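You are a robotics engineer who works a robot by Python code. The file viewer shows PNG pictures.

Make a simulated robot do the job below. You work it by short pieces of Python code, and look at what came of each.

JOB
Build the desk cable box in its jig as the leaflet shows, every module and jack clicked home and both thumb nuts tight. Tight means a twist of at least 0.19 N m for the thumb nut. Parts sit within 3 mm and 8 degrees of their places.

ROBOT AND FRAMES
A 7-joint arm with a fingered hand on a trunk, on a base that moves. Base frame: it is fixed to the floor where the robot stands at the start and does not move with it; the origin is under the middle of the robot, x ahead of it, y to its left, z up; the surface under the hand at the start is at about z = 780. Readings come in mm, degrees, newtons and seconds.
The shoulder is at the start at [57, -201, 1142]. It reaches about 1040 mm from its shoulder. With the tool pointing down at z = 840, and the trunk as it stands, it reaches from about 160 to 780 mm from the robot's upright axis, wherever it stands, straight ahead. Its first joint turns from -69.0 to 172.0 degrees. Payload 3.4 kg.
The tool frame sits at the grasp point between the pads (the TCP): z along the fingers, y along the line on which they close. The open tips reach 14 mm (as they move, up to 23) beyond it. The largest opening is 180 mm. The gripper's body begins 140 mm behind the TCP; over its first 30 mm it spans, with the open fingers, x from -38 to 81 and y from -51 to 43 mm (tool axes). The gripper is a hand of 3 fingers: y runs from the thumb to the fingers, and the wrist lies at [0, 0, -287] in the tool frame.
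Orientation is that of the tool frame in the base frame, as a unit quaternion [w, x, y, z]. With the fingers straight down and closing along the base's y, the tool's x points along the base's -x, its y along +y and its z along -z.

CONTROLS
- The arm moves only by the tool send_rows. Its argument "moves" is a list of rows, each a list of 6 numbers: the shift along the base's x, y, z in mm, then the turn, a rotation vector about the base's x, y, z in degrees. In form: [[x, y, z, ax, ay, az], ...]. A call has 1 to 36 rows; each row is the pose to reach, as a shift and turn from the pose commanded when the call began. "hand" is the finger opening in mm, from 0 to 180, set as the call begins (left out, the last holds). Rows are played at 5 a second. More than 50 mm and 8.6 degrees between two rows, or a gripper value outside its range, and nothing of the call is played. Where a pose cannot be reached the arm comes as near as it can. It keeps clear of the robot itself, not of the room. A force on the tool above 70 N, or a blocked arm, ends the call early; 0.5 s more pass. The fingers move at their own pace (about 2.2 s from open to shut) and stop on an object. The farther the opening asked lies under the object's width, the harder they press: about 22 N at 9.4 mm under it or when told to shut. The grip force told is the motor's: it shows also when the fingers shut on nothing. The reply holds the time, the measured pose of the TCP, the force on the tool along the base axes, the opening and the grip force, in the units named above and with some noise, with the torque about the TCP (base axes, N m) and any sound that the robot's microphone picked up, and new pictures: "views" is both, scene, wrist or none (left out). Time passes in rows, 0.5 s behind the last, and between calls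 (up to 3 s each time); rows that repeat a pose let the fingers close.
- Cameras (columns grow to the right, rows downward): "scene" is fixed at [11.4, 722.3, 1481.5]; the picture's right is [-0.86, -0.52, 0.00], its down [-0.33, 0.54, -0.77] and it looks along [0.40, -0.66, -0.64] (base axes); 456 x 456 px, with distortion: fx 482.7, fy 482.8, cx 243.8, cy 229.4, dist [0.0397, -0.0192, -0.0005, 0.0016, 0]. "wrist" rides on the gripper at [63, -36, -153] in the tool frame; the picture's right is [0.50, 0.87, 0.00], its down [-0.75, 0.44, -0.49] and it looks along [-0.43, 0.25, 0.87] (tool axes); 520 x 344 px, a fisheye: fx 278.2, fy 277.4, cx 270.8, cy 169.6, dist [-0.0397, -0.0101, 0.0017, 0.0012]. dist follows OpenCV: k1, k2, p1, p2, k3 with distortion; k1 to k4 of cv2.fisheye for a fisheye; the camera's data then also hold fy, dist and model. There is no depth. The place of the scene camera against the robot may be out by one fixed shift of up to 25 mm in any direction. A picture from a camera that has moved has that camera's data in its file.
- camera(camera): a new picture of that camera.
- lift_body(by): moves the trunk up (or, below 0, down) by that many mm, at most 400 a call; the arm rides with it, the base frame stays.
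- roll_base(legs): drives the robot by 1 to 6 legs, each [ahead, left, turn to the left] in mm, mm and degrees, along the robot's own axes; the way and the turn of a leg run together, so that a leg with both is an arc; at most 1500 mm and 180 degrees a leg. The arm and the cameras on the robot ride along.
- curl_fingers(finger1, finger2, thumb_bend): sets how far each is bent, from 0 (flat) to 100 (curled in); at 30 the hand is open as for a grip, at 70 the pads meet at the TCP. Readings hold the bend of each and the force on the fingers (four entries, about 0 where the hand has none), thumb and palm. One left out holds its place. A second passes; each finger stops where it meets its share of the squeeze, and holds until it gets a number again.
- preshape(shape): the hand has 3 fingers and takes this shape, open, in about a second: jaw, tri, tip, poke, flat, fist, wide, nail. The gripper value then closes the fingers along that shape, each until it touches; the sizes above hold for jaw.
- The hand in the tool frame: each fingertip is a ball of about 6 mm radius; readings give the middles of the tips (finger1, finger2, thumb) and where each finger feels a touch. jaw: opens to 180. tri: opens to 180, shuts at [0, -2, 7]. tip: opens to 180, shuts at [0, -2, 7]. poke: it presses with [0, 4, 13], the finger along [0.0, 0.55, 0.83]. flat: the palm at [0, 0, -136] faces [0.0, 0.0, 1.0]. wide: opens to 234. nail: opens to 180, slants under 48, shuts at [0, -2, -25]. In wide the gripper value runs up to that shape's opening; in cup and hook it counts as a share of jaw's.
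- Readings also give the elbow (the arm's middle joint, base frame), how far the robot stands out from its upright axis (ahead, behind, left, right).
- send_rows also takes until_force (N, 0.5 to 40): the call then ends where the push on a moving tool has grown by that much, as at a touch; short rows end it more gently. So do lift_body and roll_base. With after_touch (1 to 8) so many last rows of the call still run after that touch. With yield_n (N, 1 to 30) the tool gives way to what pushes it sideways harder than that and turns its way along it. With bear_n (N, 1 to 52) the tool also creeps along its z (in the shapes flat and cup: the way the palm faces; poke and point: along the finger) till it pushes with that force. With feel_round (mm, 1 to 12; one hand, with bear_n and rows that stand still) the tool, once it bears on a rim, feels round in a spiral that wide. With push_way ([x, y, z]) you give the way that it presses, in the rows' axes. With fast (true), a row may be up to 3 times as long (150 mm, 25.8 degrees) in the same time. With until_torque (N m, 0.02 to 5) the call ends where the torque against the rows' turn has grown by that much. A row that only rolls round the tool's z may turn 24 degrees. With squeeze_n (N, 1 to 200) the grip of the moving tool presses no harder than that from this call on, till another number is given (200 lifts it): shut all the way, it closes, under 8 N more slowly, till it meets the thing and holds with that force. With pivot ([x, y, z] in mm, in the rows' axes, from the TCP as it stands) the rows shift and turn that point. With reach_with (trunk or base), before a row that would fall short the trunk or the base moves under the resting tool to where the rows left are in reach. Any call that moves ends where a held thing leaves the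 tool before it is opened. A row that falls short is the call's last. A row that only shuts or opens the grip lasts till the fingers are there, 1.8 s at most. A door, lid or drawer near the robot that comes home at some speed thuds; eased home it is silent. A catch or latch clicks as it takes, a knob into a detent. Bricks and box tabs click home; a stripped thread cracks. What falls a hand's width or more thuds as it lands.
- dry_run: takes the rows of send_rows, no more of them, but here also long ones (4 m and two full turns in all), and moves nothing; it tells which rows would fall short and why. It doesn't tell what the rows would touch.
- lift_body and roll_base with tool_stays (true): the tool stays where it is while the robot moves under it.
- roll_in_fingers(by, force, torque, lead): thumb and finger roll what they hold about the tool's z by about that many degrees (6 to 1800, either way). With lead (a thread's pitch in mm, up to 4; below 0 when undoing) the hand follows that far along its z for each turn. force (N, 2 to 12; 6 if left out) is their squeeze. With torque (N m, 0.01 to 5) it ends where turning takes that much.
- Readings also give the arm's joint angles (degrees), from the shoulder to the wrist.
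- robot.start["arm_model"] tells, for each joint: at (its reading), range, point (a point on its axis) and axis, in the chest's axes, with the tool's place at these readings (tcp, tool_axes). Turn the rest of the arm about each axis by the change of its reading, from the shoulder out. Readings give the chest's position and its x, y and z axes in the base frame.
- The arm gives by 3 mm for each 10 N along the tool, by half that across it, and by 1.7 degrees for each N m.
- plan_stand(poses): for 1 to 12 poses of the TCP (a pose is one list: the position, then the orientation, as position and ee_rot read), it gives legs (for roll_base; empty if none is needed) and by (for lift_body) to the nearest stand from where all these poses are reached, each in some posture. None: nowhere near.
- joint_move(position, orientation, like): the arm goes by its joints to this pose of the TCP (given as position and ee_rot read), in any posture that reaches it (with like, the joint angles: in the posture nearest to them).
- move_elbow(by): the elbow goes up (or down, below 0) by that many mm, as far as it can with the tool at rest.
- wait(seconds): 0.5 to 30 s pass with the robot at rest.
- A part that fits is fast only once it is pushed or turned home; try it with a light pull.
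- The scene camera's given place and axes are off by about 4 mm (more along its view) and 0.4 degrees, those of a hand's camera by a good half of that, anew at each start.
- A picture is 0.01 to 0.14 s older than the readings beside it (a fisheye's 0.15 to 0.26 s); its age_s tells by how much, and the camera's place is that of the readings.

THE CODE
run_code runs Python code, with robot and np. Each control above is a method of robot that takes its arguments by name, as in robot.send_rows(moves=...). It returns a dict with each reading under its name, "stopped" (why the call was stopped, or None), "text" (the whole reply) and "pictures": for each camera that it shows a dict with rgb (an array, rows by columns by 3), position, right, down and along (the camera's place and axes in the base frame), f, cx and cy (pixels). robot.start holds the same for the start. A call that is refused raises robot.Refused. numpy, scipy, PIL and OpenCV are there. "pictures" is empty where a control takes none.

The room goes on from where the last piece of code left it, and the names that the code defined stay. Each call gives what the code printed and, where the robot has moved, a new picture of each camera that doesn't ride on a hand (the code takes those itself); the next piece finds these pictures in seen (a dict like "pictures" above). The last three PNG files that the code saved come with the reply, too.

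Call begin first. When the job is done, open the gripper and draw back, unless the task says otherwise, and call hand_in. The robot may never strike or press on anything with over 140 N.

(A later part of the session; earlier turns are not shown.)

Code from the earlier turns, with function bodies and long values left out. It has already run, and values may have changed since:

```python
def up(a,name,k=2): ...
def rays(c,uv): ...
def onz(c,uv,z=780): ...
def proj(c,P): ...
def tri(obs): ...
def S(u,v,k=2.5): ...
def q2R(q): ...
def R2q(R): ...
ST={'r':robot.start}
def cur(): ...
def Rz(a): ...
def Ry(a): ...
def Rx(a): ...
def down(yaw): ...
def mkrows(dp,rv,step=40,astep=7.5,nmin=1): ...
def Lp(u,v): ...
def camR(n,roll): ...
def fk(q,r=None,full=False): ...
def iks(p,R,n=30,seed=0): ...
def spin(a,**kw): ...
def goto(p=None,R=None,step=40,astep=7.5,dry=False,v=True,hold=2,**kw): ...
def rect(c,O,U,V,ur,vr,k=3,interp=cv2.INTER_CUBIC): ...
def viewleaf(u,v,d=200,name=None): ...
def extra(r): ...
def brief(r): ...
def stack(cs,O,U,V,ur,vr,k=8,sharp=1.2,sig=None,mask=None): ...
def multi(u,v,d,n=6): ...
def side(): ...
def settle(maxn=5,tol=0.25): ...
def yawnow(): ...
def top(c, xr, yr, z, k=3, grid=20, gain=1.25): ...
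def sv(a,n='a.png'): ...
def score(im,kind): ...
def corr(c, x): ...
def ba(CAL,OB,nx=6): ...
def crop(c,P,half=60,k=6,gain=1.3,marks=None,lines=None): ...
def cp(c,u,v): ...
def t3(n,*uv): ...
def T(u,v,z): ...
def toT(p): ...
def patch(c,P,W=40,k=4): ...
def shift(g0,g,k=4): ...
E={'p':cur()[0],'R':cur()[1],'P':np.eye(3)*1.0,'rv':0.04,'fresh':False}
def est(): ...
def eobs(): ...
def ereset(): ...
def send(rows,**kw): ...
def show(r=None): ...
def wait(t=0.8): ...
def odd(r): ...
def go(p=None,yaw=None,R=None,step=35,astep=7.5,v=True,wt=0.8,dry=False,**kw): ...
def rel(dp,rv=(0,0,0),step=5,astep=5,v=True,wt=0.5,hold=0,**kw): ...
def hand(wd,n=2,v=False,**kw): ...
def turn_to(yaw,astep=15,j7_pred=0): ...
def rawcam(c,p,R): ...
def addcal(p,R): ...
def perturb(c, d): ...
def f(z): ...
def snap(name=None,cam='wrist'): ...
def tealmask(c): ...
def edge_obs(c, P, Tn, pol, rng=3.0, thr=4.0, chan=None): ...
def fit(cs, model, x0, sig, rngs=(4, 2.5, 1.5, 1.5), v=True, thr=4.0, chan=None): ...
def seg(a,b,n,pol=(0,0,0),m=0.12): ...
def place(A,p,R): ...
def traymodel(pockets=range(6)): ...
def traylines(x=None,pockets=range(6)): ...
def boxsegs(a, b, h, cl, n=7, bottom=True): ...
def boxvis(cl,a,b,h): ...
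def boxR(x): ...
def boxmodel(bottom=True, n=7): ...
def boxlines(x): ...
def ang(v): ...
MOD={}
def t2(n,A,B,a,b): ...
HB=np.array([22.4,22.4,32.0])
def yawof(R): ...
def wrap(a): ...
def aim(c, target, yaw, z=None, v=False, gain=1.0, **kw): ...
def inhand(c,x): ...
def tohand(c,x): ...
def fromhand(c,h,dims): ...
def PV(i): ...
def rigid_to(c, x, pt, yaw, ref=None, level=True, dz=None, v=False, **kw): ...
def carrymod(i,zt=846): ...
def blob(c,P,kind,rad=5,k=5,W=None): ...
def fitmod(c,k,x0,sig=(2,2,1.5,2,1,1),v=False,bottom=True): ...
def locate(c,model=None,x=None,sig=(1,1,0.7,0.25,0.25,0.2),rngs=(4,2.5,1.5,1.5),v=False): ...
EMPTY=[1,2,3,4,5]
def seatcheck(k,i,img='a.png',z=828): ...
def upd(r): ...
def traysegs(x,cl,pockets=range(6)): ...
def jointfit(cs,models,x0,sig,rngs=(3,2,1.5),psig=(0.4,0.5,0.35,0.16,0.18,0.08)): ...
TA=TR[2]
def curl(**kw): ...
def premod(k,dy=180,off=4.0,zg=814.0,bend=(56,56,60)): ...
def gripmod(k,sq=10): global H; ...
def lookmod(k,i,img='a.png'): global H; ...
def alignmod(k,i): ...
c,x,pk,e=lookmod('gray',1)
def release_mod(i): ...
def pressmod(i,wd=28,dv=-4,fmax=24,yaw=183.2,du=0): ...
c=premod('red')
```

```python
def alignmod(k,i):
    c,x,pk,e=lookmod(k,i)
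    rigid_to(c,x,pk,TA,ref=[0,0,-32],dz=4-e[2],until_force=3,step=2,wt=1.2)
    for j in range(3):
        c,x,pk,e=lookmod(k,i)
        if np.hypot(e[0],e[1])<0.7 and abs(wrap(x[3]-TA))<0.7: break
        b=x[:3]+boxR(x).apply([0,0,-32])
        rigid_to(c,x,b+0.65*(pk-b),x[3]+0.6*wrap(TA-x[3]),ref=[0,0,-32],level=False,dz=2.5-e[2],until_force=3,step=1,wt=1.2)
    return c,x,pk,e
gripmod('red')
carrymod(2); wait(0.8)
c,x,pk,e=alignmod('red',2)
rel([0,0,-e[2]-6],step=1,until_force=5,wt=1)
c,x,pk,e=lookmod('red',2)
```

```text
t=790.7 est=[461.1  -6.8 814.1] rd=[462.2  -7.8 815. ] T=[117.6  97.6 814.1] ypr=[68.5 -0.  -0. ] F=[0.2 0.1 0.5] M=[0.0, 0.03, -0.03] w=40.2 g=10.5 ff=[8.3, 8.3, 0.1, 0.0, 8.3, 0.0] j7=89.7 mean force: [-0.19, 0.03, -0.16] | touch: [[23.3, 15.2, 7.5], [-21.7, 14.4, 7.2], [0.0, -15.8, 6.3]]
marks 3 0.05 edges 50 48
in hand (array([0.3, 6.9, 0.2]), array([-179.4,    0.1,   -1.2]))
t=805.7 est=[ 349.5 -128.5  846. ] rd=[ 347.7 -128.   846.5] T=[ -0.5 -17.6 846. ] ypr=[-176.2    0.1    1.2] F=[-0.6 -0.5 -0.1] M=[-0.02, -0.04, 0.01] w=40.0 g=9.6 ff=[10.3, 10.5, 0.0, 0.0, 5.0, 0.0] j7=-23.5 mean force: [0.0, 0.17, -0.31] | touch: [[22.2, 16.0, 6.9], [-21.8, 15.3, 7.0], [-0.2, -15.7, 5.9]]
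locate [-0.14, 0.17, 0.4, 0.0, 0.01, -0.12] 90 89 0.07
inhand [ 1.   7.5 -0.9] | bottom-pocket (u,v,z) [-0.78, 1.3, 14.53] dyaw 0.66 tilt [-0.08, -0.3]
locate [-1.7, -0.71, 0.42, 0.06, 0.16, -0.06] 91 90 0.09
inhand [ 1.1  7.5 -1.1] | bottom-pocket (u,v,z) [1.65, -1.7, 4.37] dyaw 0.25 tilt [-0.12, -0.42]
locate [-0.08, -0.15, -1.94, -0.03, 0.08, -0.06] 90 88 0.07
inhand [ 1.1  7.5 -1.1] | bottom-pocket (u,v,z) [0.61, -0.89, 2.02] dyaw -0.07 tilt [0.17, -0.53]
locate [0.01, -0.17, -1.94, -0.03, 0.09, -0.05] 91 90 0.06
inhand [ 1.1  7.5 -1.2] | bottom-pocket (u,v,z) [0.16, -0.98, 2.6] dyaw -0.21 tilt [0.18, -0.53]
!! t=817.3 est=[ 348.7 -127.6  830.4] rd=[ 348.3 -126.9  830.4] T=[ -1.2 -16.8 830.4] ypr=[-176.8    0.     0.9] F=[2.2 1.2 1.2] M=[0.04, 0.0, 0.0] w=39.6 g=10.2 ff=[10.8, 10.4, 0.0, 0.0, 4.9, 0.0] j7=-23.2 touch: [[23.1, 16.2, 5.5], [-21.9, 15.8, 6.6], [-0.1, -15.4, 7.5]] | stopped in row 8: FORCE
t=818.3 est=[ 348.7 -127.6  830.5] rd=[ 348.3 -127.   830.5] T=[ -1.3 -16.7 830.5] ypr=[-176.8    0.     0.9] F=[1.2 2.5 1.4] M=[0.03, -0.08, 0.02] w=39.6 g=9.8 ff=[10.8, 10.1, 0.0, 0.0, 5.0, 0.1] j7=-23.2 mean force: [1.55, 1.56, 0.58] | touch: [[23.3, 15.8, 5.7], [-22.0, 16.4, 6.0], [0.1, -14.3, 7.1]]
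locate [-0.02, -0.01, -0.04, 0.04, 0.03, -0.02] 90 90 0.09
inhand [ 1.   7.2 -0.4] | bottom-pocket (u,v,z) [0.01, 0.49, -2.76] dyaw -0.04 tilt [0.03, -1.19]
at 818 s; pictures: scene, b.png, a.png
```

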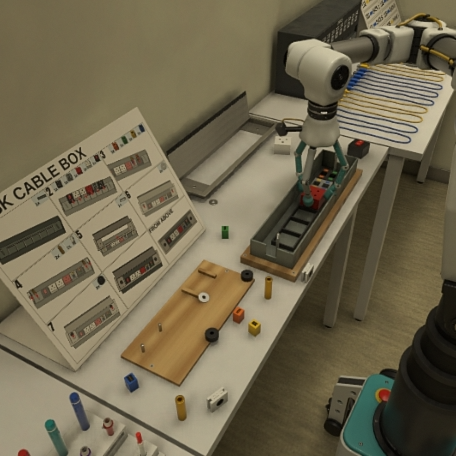

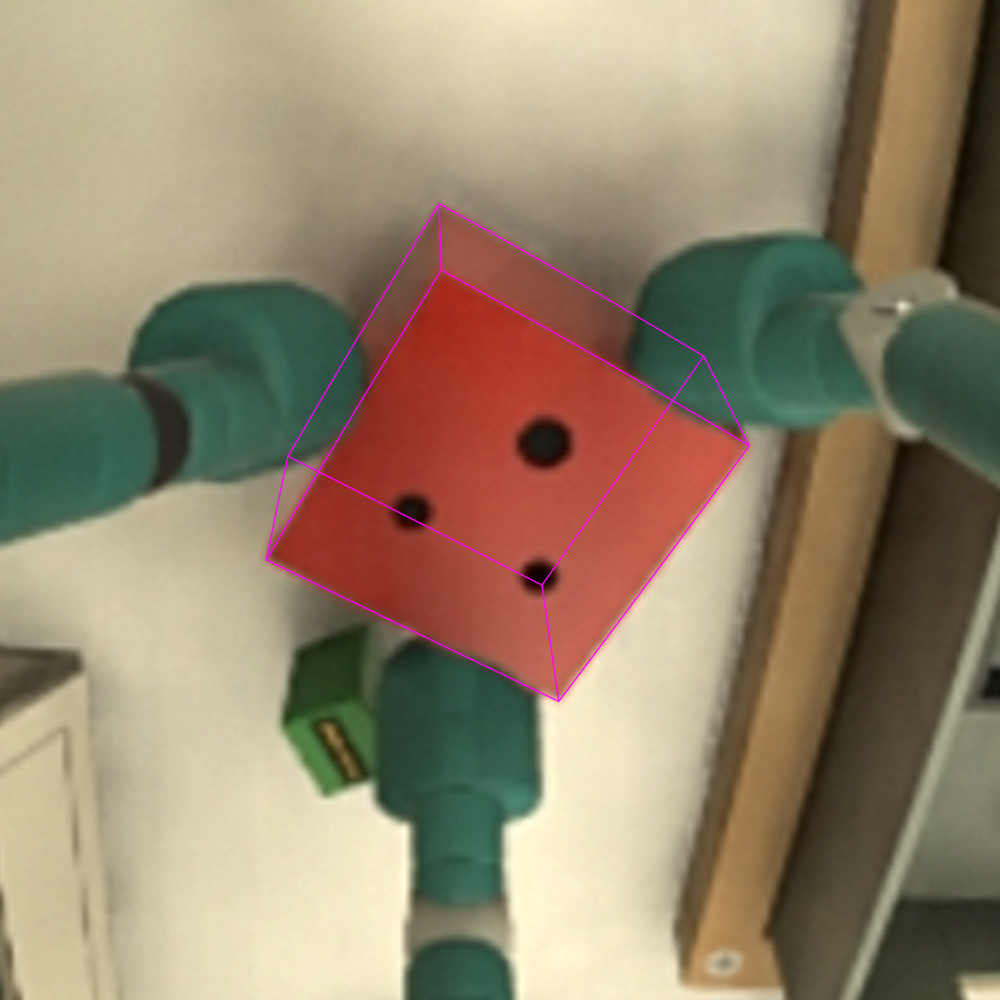

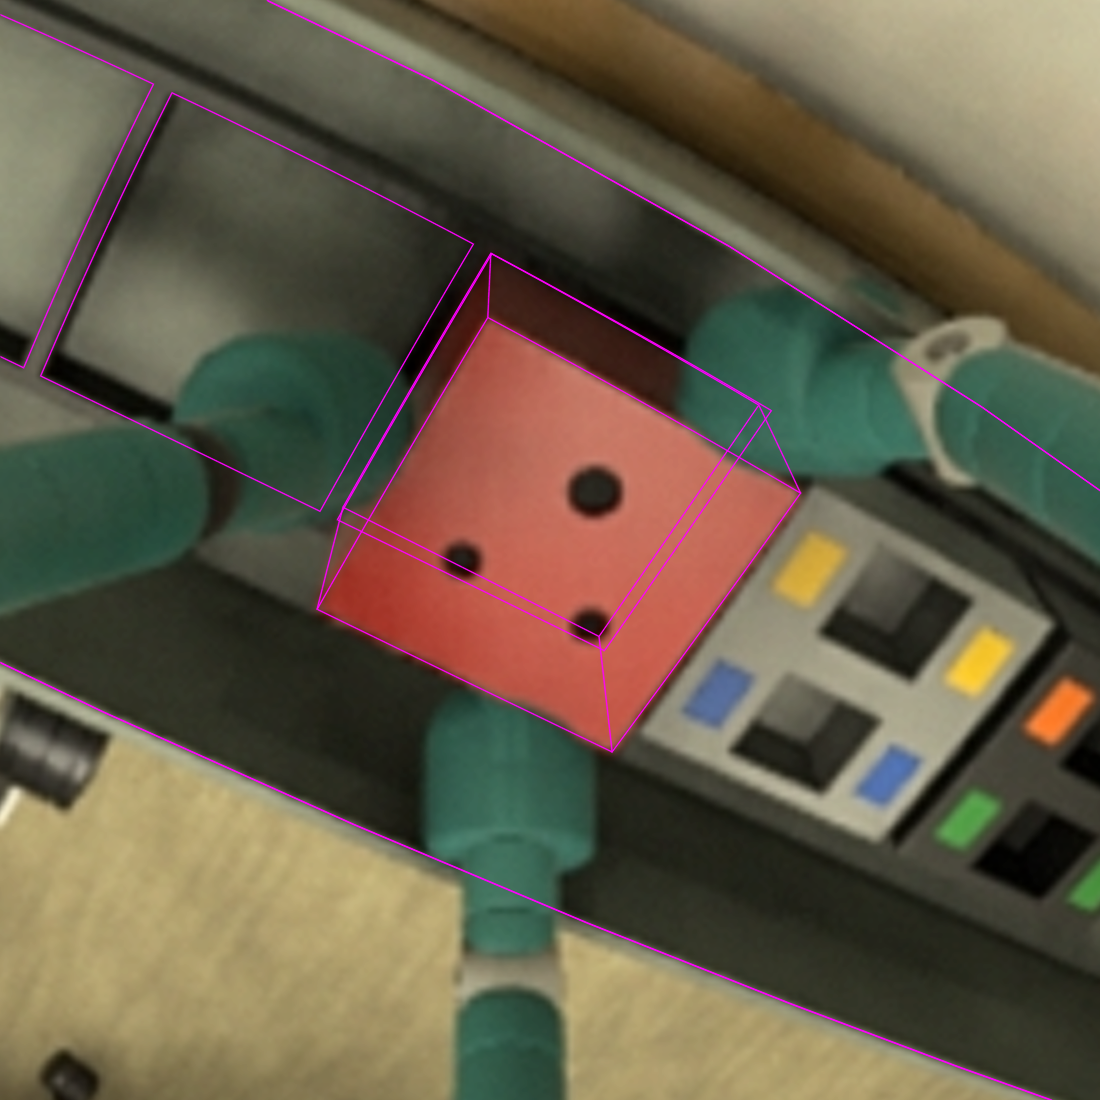

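```python
release_mod(2)
pressmod(2,wd=20,dv=0)
c=premod('w2')
```

```text
t=820.1 est=[ 348.7 -127.6  830.5] rd=[ 349.4 -127.4  831.5] T=[ -1.3 -16.7 830.5] ypr=[-176.8    0.     0.9] F=[1.9 2.1 5. ] M=[-0.11, 0.05, 0.04] w=57.1 g=0.1 ff=[7.2, 8.7, 0.1, 0.1, 0.0, 0.0] j7=-23.1 mean force: [1.22, 1.73, 2.44] | touch: [[45.9, 26.1, -6.7], [-43.6, 24.1, -4.8], -]
!! t=829.2 est=[ 350.4 -135.4  843. ] rd=[ 350.8 -137.2  843. ] T=[ -0.  -24.6 843. ] ypr=[-176.8   -0.     0. ] F=[ 0.2 -0.2  1.4] M=[-0.01, -0.04, -0.03] w=19.9 g=0.1 ff=[0.1, 0.0, 0.0, 0.1, 0.0, 0.0] j7=-25.1 stopped in row 7: FORCE
>>> 839.0 heard: snap
[(842.6, 843.5, 3.3), (841.1, 843.2, 5.06), (839.6, 841.3, 4.55), (838.1, 840.1, 7.59), (836.6, 839.4, 9.31), (835.1, 839.2, 12.71), (833.6, 838.4, 14.66), (832.1, 838.2, 11.49), (830.6, 837.1, 12.04), (829.1, 836.7, 16.41), (827.6, 834.8, 19.19), (826.1, 834.9, 22.09), (824.6, 834.5, 24.09), (823.1, 835.1, 29.22)]
marks 3 0.36 edges 67 59
pose [ 483.3 -442.7  836.7] target [ 483.  -441.7  815.2]
t=867.2 est=[ 481.6 -442.3  813.9] rd=[ 481.5 -441.9  813.1] T=[ 114.1 -338.3  813.9] ypr=[-133.2    0.    -0. ] F=[-1.   0.2 -0.3] M=[0.0, -0.03, 0.03] w=42.5 g=0.1 ff=[0.0, 0.0, 0.1, 0.1, 0.1, 0.0] j7=-127.9 mean force: [0.11, -0.13, 0.07]
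marks 3 0.38 edges 71 67
in hand (array([ 0.3,  5.3, -1. ]), array([-179.8,    0.5,    0.3]))
at 867 s; pictures: scene, b.png
```

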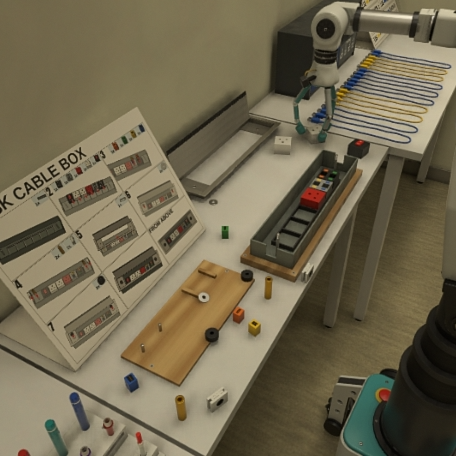

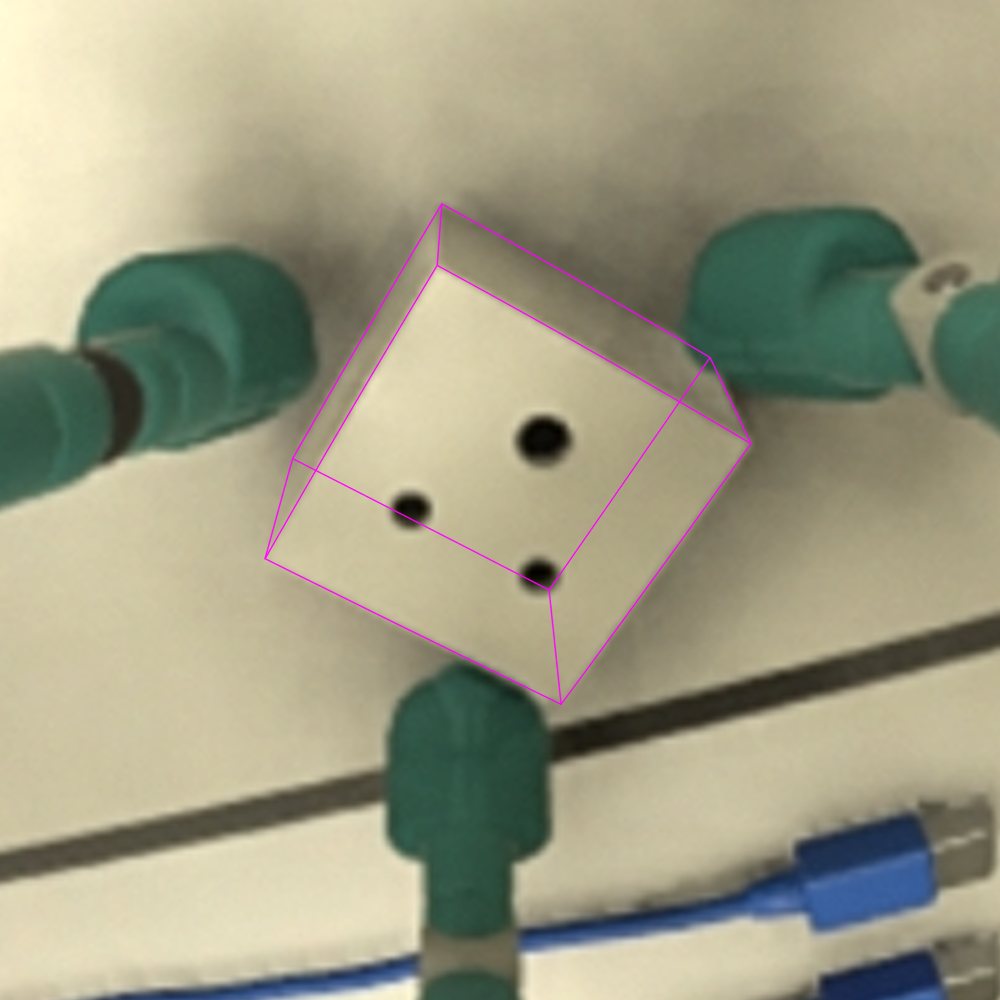

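```python
rel([0,0,3],v=False)
gripmod('w2')
carrymod(3); wait(0.8)
c,x,pk,e=alignmod('w2',3)
rel([0,0,-e[2]-6],step=1,until_force=5,wt=1)
c,x,pk,e=lookmod('w2',3)
```

```text
t=870.8 est=[ 481.5 -442.3  816.8] rd=[ 480.7 -442.3  816.1] T=[ 114.  -338.3  816.8] ypr=[-133.2    0.    -0. ] F=[ 0.6 -0.8  0. ] M=[-0.05, 0.01, 0.0] w=39.9 g=9.8 ff=[8.7, 8.9, 0.0, 0.1, 8.6, 0.0] j7=-127.8 mean force: [-0.23, 0.34, -0.09] | touch: [[22.9, 15.0, 6.7], [-22.1, 14.5, 7.1], [0.6, -16.3, 5.7]]
marks 3 0.07 edges 43 39
in hand (array([0.7, 7.2, 1. ]), array([179.5,   0.2,  -1.4]))
t=886.0 est=[346.7 -79.1 846.1] rd=[347.3 -79.5 846.8] T=[ -0.6  31.8 846.1] ypr=[-177.3    0.3    1.4] F=[ 0.4  0.  -1. ] M=[0.01, 0.02, -0.02] w=39.7 g=10.3 ff=[10.5, 10.7, 0.0, 0.0, 5.4, 0.0] j7=-14.9 mean force: [-0.4, -0.16, -0.09] | touch: [[22.6, 15.5, 7.6], [-21.3, 15.9, 6.9], [-0.2, -14.6, 6.5]]
locate [-0.35, 0.65, -0.22, -0.07, 0.24, -0.02] 63 63 0.09
inhand [ 1.2  7.7 -0.3] | bottom-pocket (u,v,z) [1.2, -0.84, 13.92] dyaw 0.08 tilt [0.61, -0.91]
locate [-1.55, -0.49, 0.21, 0.01, 0.08, -0.02] 62 62 0.09
inhand [0.8 7.8 0. ] | bottom-pocket (u,v,z) [-0.3, 0.47, 2.77] dyaw -1.36 tilt [-0.44, -0.67]
locate [-0.47, 0.05, -2.03, 0.06, 0.15, 0.04] 63 63 0.08
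inhand [ 0.9  7.8 -0. ] | bottom-pocket (u,v,z) [-0.12, 0.15, 2.02] dyaw -0.12 tilt [-0.39, -0.09]
!! t=893.8 est=[345.3 -79.1 835.2] rd=[345.8 -79.6 835.2] T=[ -2.   31.9 835.2] ypr=[-176.6    0.9    0.5] F=[2.  2.3 2.4] M=[0.0, -0.01, -0.02] w=38.4 g=10.3 ff=[11.0, 9.9, 0.0, 0.0, 4.8, 0.0] j7=-16.1 touch: [[23.5, 15.9, 6.9], [-22.0, 15.1, 7.2], [-0.5, -14.6, 7.4]] | stopped in row 6: FORCE
t=894.8 est=[345.3 -79.1 835.2] rd=[345.7 -79.7 835.2] T=[ -2.   31.9 835.2] ypr=[-176.6    0.9    0.5] F=[1.6 2.1 1.5] M=[0.0, -0.01, 0.04] w=38.4 g=10.7 ff=[11.1, 9.8, 0.0, 0.0, 5.0, 0.0] j7=-16.1 mean force: [2.0, 1.25, 2.03] | touch: [[22.3, 15.7, 7.6], [-22.5, 16.7, 7.0], [-0.9, -15.5, 7.1]]
locate [-0.53, 0.07, -2.11, 0.06, 0.08, 0.05] 63 63 0.06
inhand [ 1.3  7.7 -0.3] | bottom-pocket (u,v,z) [0.11, -0.08, 1.68] dyaw 0.13 tilt [-0.22, 0.19]
at 895 s; pictures: scene, b.png, a.png
```

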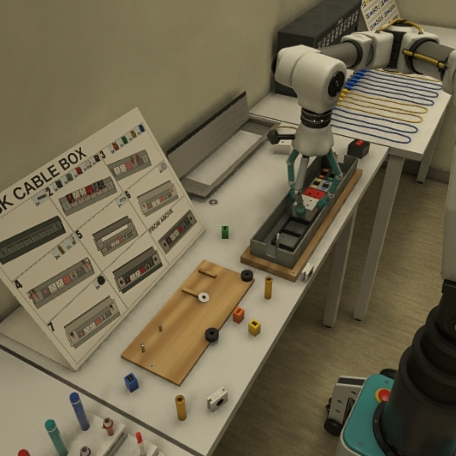

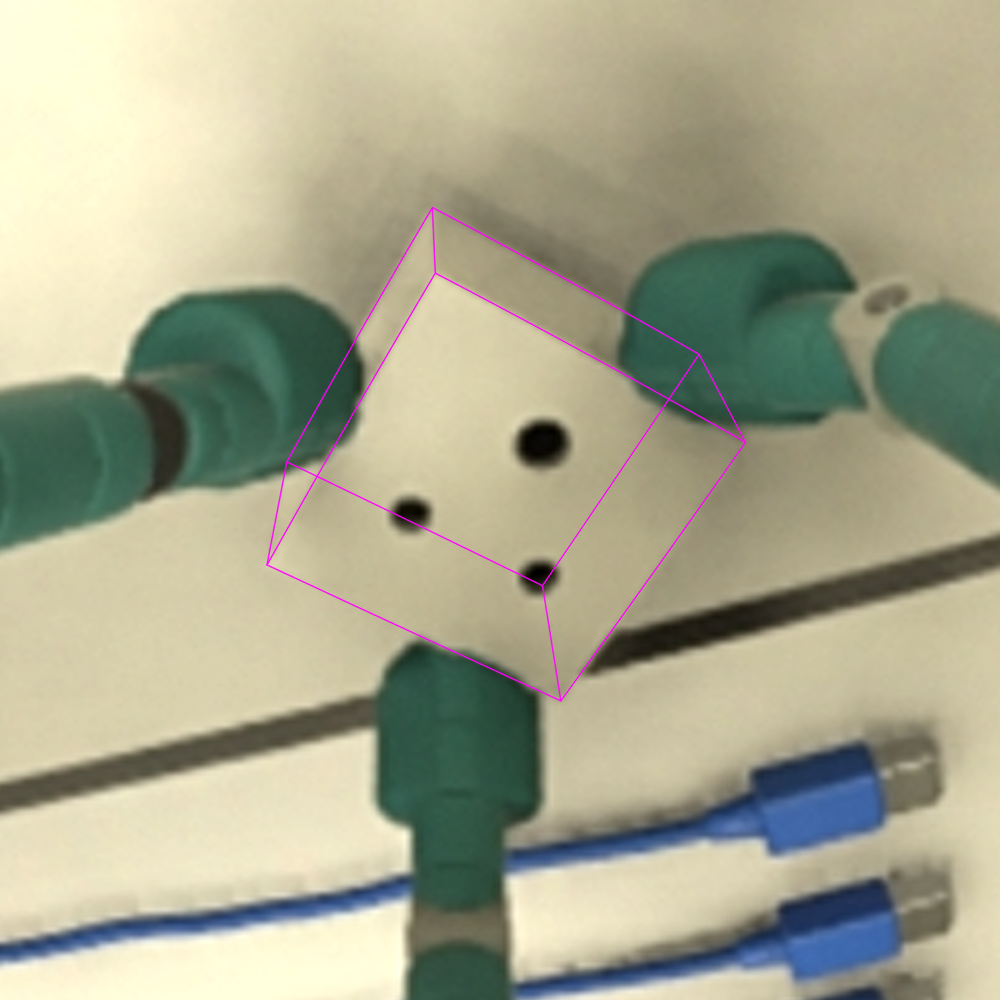

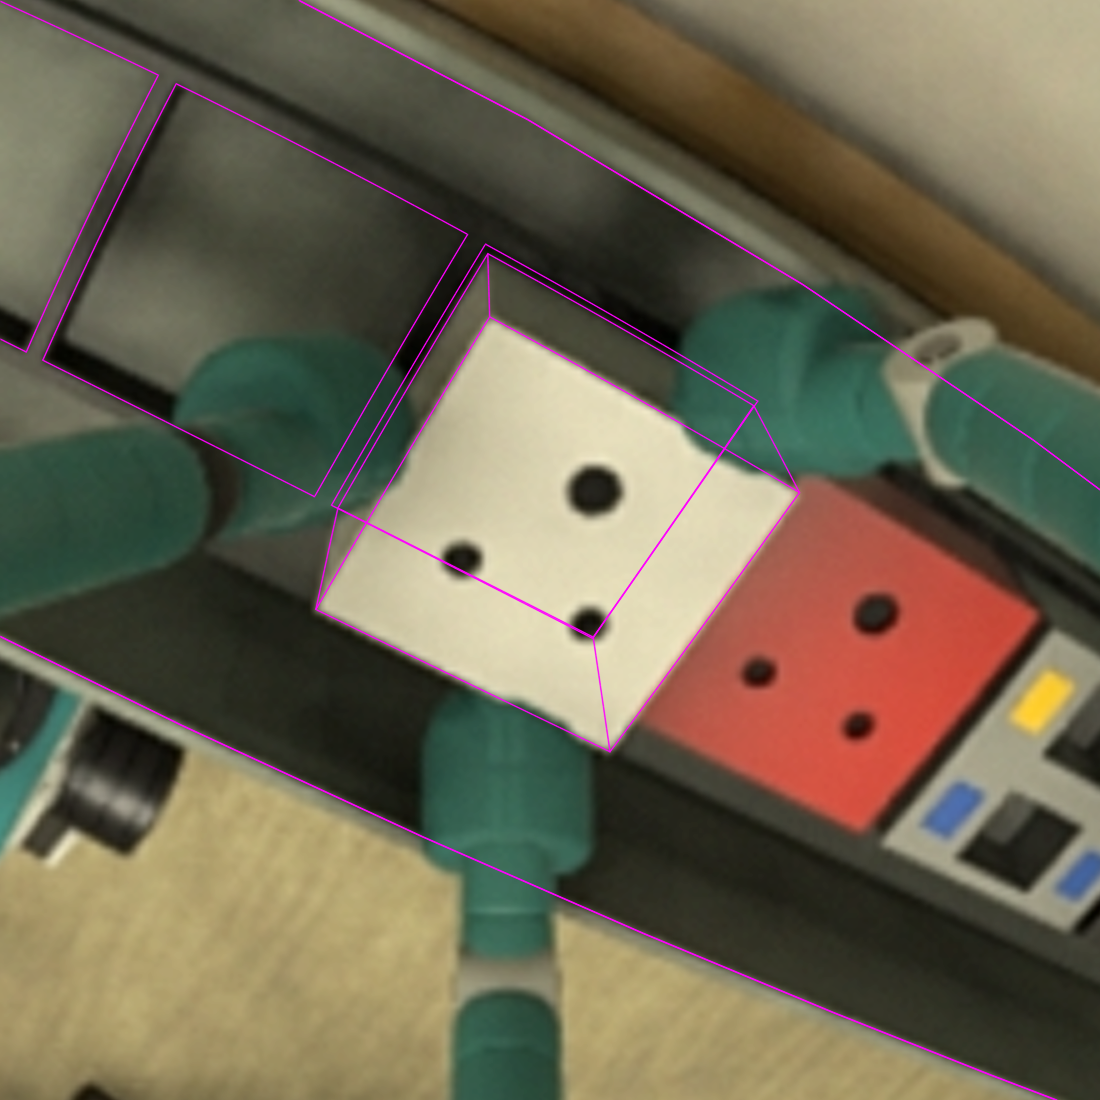

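```python
rel([1.0,0.8,0],step=2)
rel([0,0,-5],step=1,until_force=5,wt=1)
c,x,pk,e=lookmod('w2',3)
```

```text
t=895.5 est=[346.3 -78.4 835.2] rd=[345.7 -79.7 835.2] T=[ -1.   32.5 835.2] ypr=[-176.6    0.8    0.4] F=[1.  1.1 0.8] M=[0.04, 0.0, -0.02] w=38.4 g=10.2 ff=[11.1, 9.9, 0.0, 0.1, 5.1, 0.0] j7=-16.1 mean force: [1.94, 1.4, 1.46] | touch: [[22.8, 16.4, 7.1], [-22.6, 15.6, 7.0], [0.5, -15.1, 7.0]]
!! t=897.2 est=[346.3 -78.4 832.5] rd=[345.5 -79.6 832.5] T=[ -1.   32.5 832.5] ypr=[-176.6    0.8    0.4] F=[ 0.9  0.7 -1.4] M=[0.06, -0.01, 0.0] w=38.7 g=10.5 ff=[10.6, 9.7, 0.0, 0.0, 4.6, 0.1] j7=-16.2 touch: [[23.4, 16.4, 7.5], [-22.1, 16.1, 6.9], [-0.5, -14.1, 7.2]] | stopped in row 5: FORCE
t=898.2 est=[346.1 -78.5 833.8] rd=[344.6 -79.6 833.9] T=[ -1.1  32.4 833.8] ypr=[-176.6    0.8    0.4] F=[ 1.6  0.2 -0.1] M=[0.02, -0.08, -0.02] w=38.9 g=10.3 ff=[11.1, 9.4, 0.0, 0.1, 3.7, 0.0] j7=-16.0 mean force: [1.14, 0.37, -0.56] | touch: [[23.1, 17.2, 7.0], [-22.2, 15.9, 7.0], [-1.0, -14.4, 6.7]]
locate [-0.51, -0.47, 0.02, -0.05, 0.07, -0.03] 64 63 0.08
inhand [ 1.3  8.3 -0.2] | bottom-pocket (u,v,z) [0.7, 0.6, 0.5] dyaw 0.35 tilt [-1.0, 1.09]
at 898 s; pictures: scene, a.png
```

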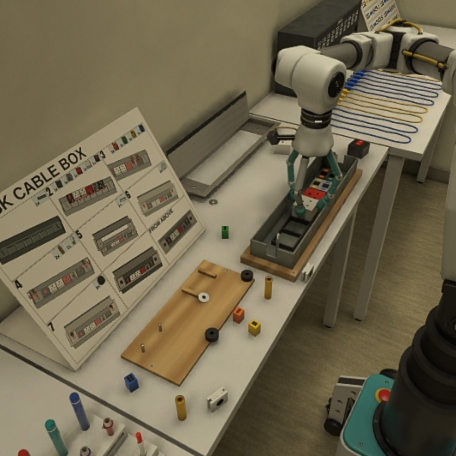

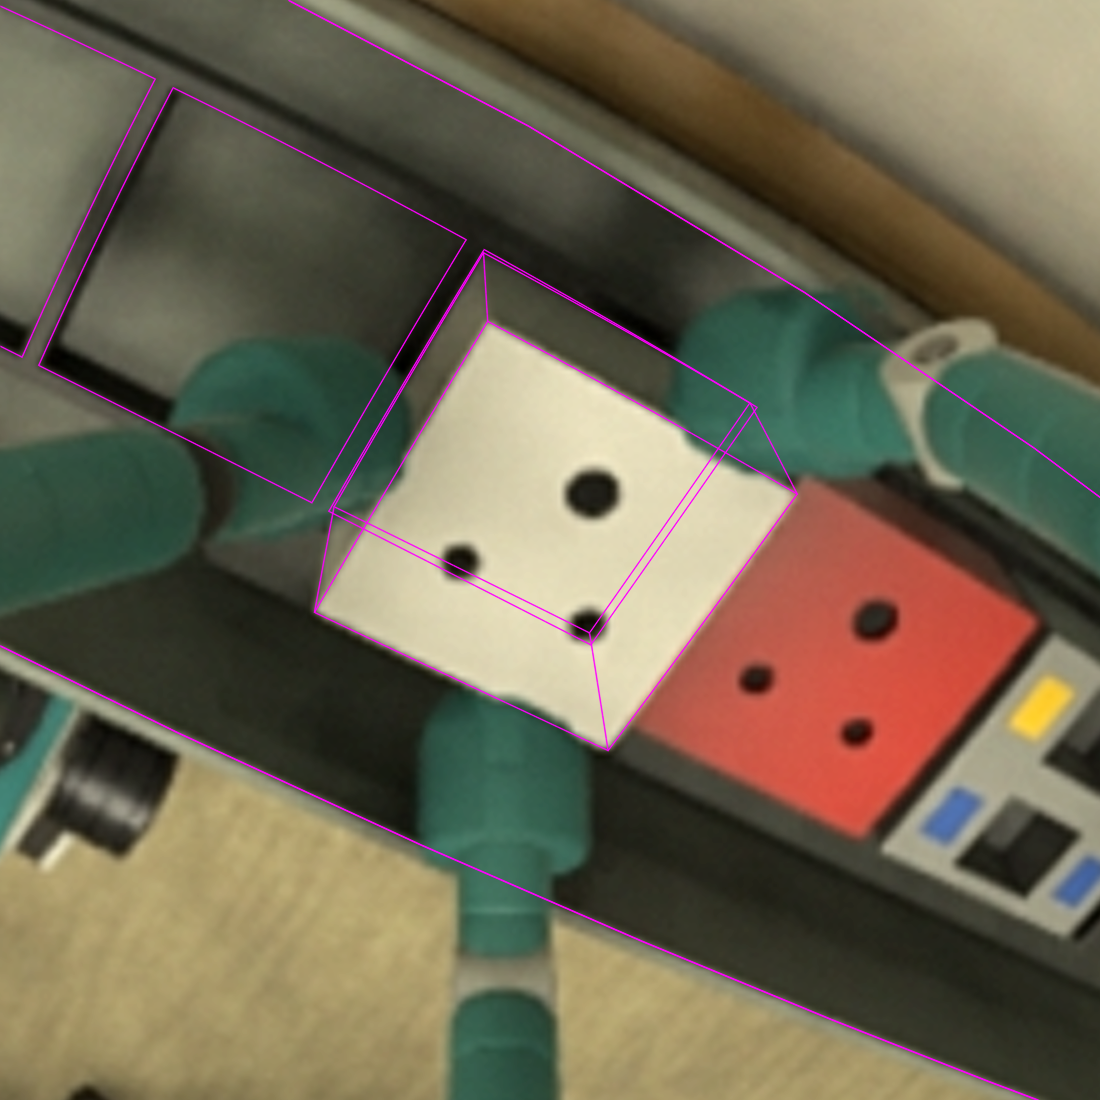

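```python
for j in range(4):
    rel([0,0,-1.2],step=1.2,v=False,wt=0.6); rr=ST['r']; print(E['p'][2],rr['position'],rr['mean force'],rr['finger forces'])
    if rr['mean force'][2]>5: break
c,x,pk,e=lookmod('w2',3)
```

```text
832.9809343550907 [345.0, -78.4, 833.4] [2.24, 1.14, 1.59] [11.5, 9.6, 0.1, 0.0, 4.4, 0.0]
831.7809343550906 [345.1, -79.6, 831.0] [2.93, 0.32, 3.3] [11.7, 9.4, 0.1, 0.0, 4.1, 0.1]
830.5809343550906 [346.0, -78.3, 831.6] [2.58, -0.51, 5.33] [11.6, 10.7, 0.0, 0.0, 3.9, 0.0]
locate [0.27, 0.17, -0.05, 0.01, 0.12, -0.03] 63 62 0.08
inhand [ 1.3  8.4 -0.6] | bottom-pocket (u,v,z) [0.47, 0.57, -2.05] dyaw 0.25 tilt [-0.52, 0.94]
at 902 s; pictures: scene, a.png
```

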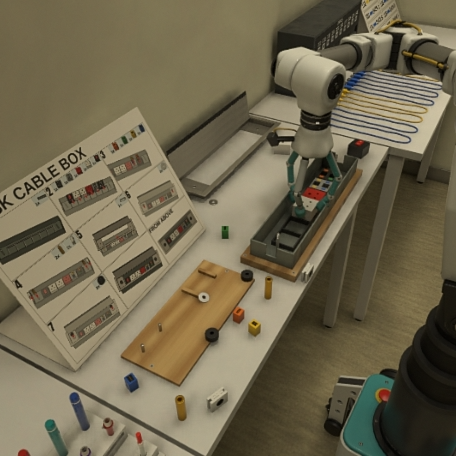

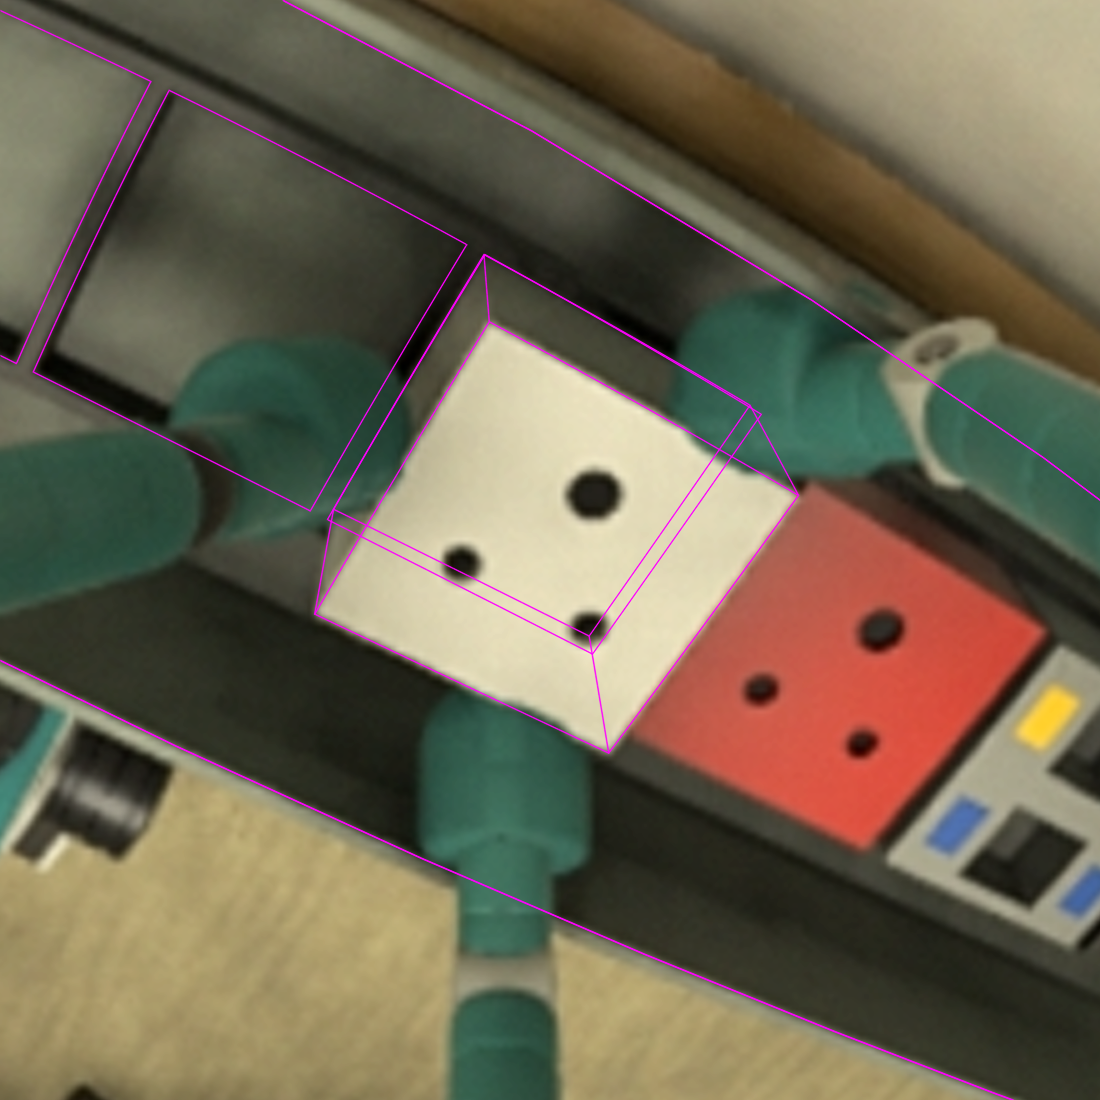

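```python
release_mod(3); wait(0.6)
c,x=seatcheck('w2',3,z=829)
if np.abs(x[4:6]).max()<3 and np.abs(toT(x[:3])[:2]-[0,PV(3)]).max()<2.2:
    pressmod(3,wd=20,dv=0)
    m=MOD['w1']; go([*m[:2],900],v=False); print(ST['r']['joint angles'])
    print(robot.dry_run(moves=[[0,0,0,0,0,a] for a in (30,60,90,111)]+[[0,0,-86,0,0,111]])['text'])
```

```text
t=904.8 est=[346.  -78.5 830.6] rd=[347.3 -78.2 832.4] T=[ -1.2  32.4 830.6] ypr=[-176.6    0.8    0.4] F=[2.2 2.1 3.7] M=[-0.11, 0.08, 0.05] w=57.3 g=0.0 ff=[4.9, 7.4, 0.0, 0.0, 0.0, 0.0] j7=-16.2 mean force: [1.26, 0.85, 1.89] | touch: [[45.6, 25.4, -4.8], [-44.9, 24.4, -5.8], -]
locate [-0.14, -0.18, -0.3, -0.07, 0.15, 0.01] 60 60 0.07
marks 3 0.32 edges 44 44
top (u,v,z) [0.58, -0.36, 832.34] ypr [3.11, 0.87, 1.52]
!! t=914.0 est=[347.7 -86.3 843.9] rd=[348.5 -86.4 843.9] T=[  0.   24.6 843.9] ypr=[-176.8    0.     0. ] F=[ 0.9 -0.3  0.1] M=[-0.01, 0.02, -0.01] w=20.4 g=0.1 ff=[0.0, 0.0, 0.1, 0.0, 0.1, 0.0] j7=-17.5 stopped in row 7: FORCE
>>> 922.8 heard: snap
!! t=922.8 est=[347.7 -86.5 831.7] rd=[347.6 -86.  837. ] T=[  0.   24.4 831.7] ypr=[-176.8    0.     0. ] F=[-0.6 -1.4 10.8] M=[-0.08, 0.04, 0.04] w=20.8 g=0.1 ff=[4.6, 6.8, 0.0, 0.0, 0.0, 0.1] j7=-17.7 touch: [[14.6, 4.9, 13.8], [-13.3, 6.4, 15.3], -] | heard: snap
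[(842.2, 842.8, 2.24), (840.7, 841.4, 5.51), (839.2, 840.6, 6.43), (837.7, 840.2, 6.83), (836.2, 841.2, 10.8), (834.7, 840.3, 12.16), (833.2, 839.8, 14.29), (831.7, 836.5, 11.15), (830.2, 836.5, 12.6), (828.7, 836.4, 17.21), (827.2, 835.1, 20.16), (825.7, 835.2, 24.97)]
[90.6, 64.4, -71.6, 85.8, -94.4, 101.7, -72.5]
would fall short: row 4, 5 (row 4: joint 7 at its end (1 is at the shoulder); short by 1.0 mm and 12.0 degrees; another posture of the arm reaches the last pose; with reach_with the robot looks for a place from which the rows are in reach)
fingertips at the last pose, as now bent (base frame): [[539.0, -325.0, 808.0], [551.0, -350.0, 808.0], [522.0, -348.0, 808.0]]
at 934 s; pictures: scene, a.png
```

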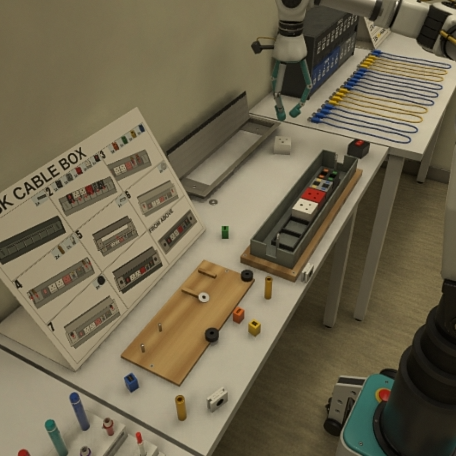

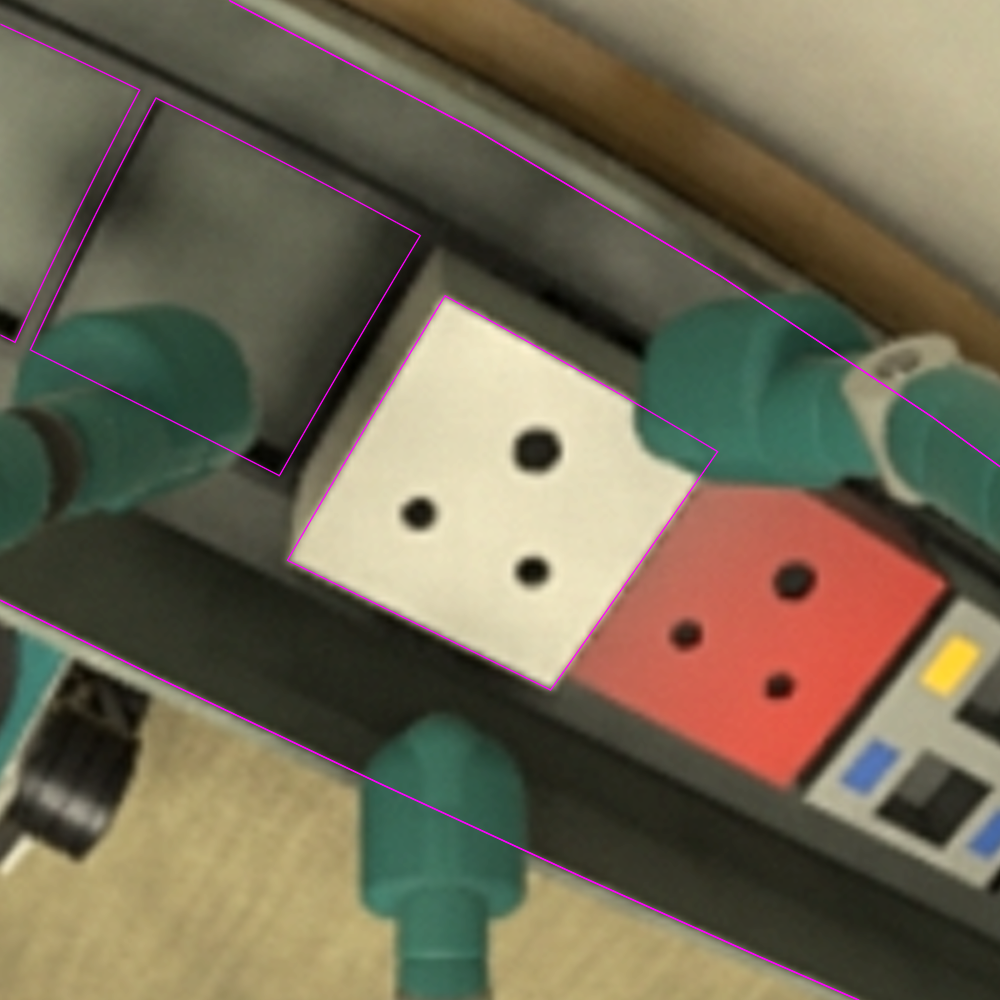

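```python
print(ST['r']['elbow'])
r=upd(robot.move_elbow(by=200)); print(r['joint angles'],r['elbow'],extra(r)); ereset(); wait()
print(robot.dry_run(moves=[[0,0,0,0,0,a] for a in (30,60,90,111)]+[[0,0,-86,0,0,111]])['text'])
```

```text
[218.5, -490.7, 1120.4]
[140.8, 56.1, -146.3, 86.5, -65.9, 74.3, -77.2] [210.5, -465.4, 1275.7] out of reach, approached as far as the arm can: row 1
would fall short: row 4, 5 (row 4: joint 7 at its end (1 is at the shoulder); short by 1.0 mm and 13.0 degrees; another posture of the arm reaches the last pose; with reach_with the robot looks for a place from which the rows are in reach)
fingertips at the last pose, as now bent (base frame): [[540.0, -324.0, 808.0], [551.0, -350.0, 808.0], [522.0, -348.0, 808.0]]
at 938 s; pictures: scene
```

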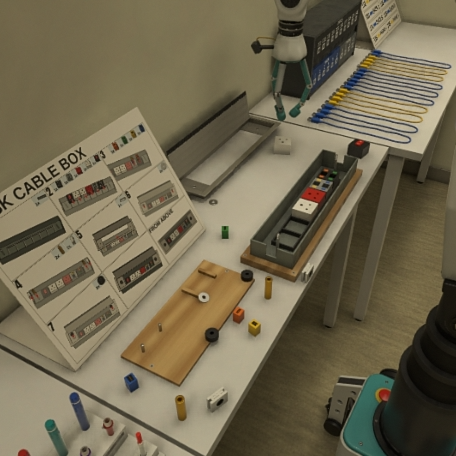

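```python
r=upd(robot.move_elbow(by=-130)); ereset(); wait(); print(r['joint angles'],r['elbow'])
c=premod('w1',dy=90,zg=815)
```

```text
[127.1, 63.9, -118.0, 86.8, -78.3, 88.4, -73.2] [209.8, -488.3, 1198.5]
marks 3 0.22 edges 71 58
pose [ 538.8 -334.6  836.3] target [ 537.2 -336.5  814.2]
t=954.9 est=[ 535.2 -338.4  815.2] rd=[ 535.1 -338.1  816.4] T=[ 173.3 -237.5  815.2] ypr=[-155.8   -0.1   -0. ] F=[ 1.   1.2 -1.1] M=[0.04, 0.01, 0.0] w=42.6 g=0.1 ff=[0.0, 0.0, 0.1, 0.0, 0.0, 0.0] j7=-93.3 mean force: [0.18, -0.01, 0.3]
marks 3 0.24 edges 66 59
in hand (array([0.5, 3.5, 0.8]), array([90.1,  0.1, -0.1]))
at 955 s; pictures: scene, b.png
```

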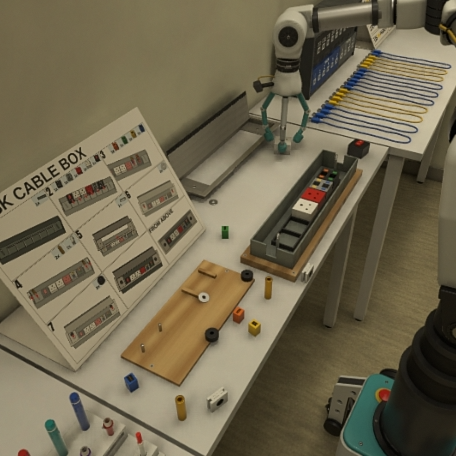

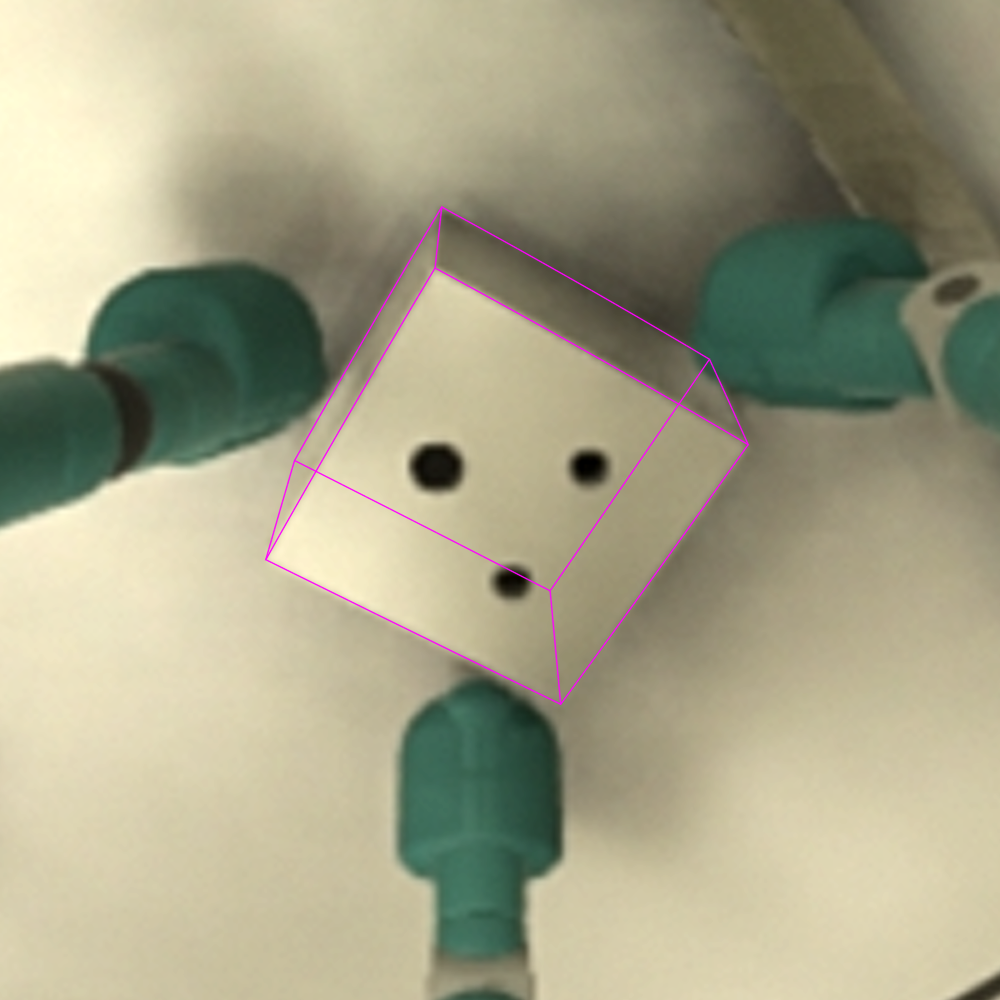

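```python
hand(0,n=4,squeeze_n=8); wait(0.6); rel([0,0,15],v=False)
go([505,-310,830],v=False,step=15); turn_to(204.2-95,astep=10)
rel([0,0,-18],step=1.5,until_force=3,v=True)
hand(64,n=2); rel([0,0,28],step=6,v=False,wt=0.8)
c=snap(); x0=np.r_[E['p'][:2]+E['R'].apply([0,5.5,0])[:2],814,114.3-95,0,0,HB]
MOD['w1']=fitmod(c,'w1',x0,sig=(3,3,0.6,3,0.1,0.1),v=True); print(MOD['w1'])
c=premod('w1',zg=815.5)
```

```text
!! t=967.3 est=[ 505.4 -310.   814.5] rd=[ 504.7 -309.   814.5] T=[ 145.1 -207.5  814.5] ypr=[109.2  -0.1  -0. ] F=[-0.3 -0.1  0.9] M=[-0.02, -0.08, -0.02] w=39.0 g=8.4 ff=[7.8, 8.0, 0.0, 0.0, 4.5, 0.0] j7=8.1 touch: [[22.0, 16.4, 6.6], [-22.7, 16.0, 7.5], [-0.9, -14.1, 6.8]] | stopped in row 12: FORCE
t=967.8 est=[ 505.3 -310.   814.5] rd=[ 505.1 -310.4  814.5] T=[ 145.1 -207.5  814.5] ypr=[109.2  -0.1   0. ] F=[ 0.9 -0.3  1.2] M=[-0.03, 0.0, 0.01] w=39.0 g=7.8 ff=[8.2, 7.7, 0.1, 0.0, 4.6, 0.0] j7=8.2 mean force: [0.65, 0.23, 2.22] | touch: [[22.7, 17.2, 6.9], [-22.3, 16.6, 7.3], [-0.1, -15.2, 7.4]]
marks 3 0.06 edges 68 57
[ 498.4 -312.1  814.6   18.3    0.1    1.7   22.4   22.4   32. ]
marks 3 0.15 edges 69 60
pose [ 497.2 -307.5  836.8] target [ 496.9 -307.1  815.8]
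t=988.0 est=[ 496.8 -307.9  815.4] rd=[ 496.8 -307.5  814.8] T=[ 136.7 -205.   815.4] ypr=[-161.2    0.     0. ] F=[1.  0.7 0.4] M=[-0.01, -0.04, -0.01] w=42.9 g=0.1 ff=[0.0, 0.1, 0.0, 0.1, 0.1, 0.0] j7=-80.2 mean force: [0.0, 0.07, -0.11]
marks 3 0.31 edges 68 63
in hand (array([-0.1,  3.7,  1.2]), array([-179.9,    0.2,    0.1]))
at 988 s; pictures: scene, b.png
```

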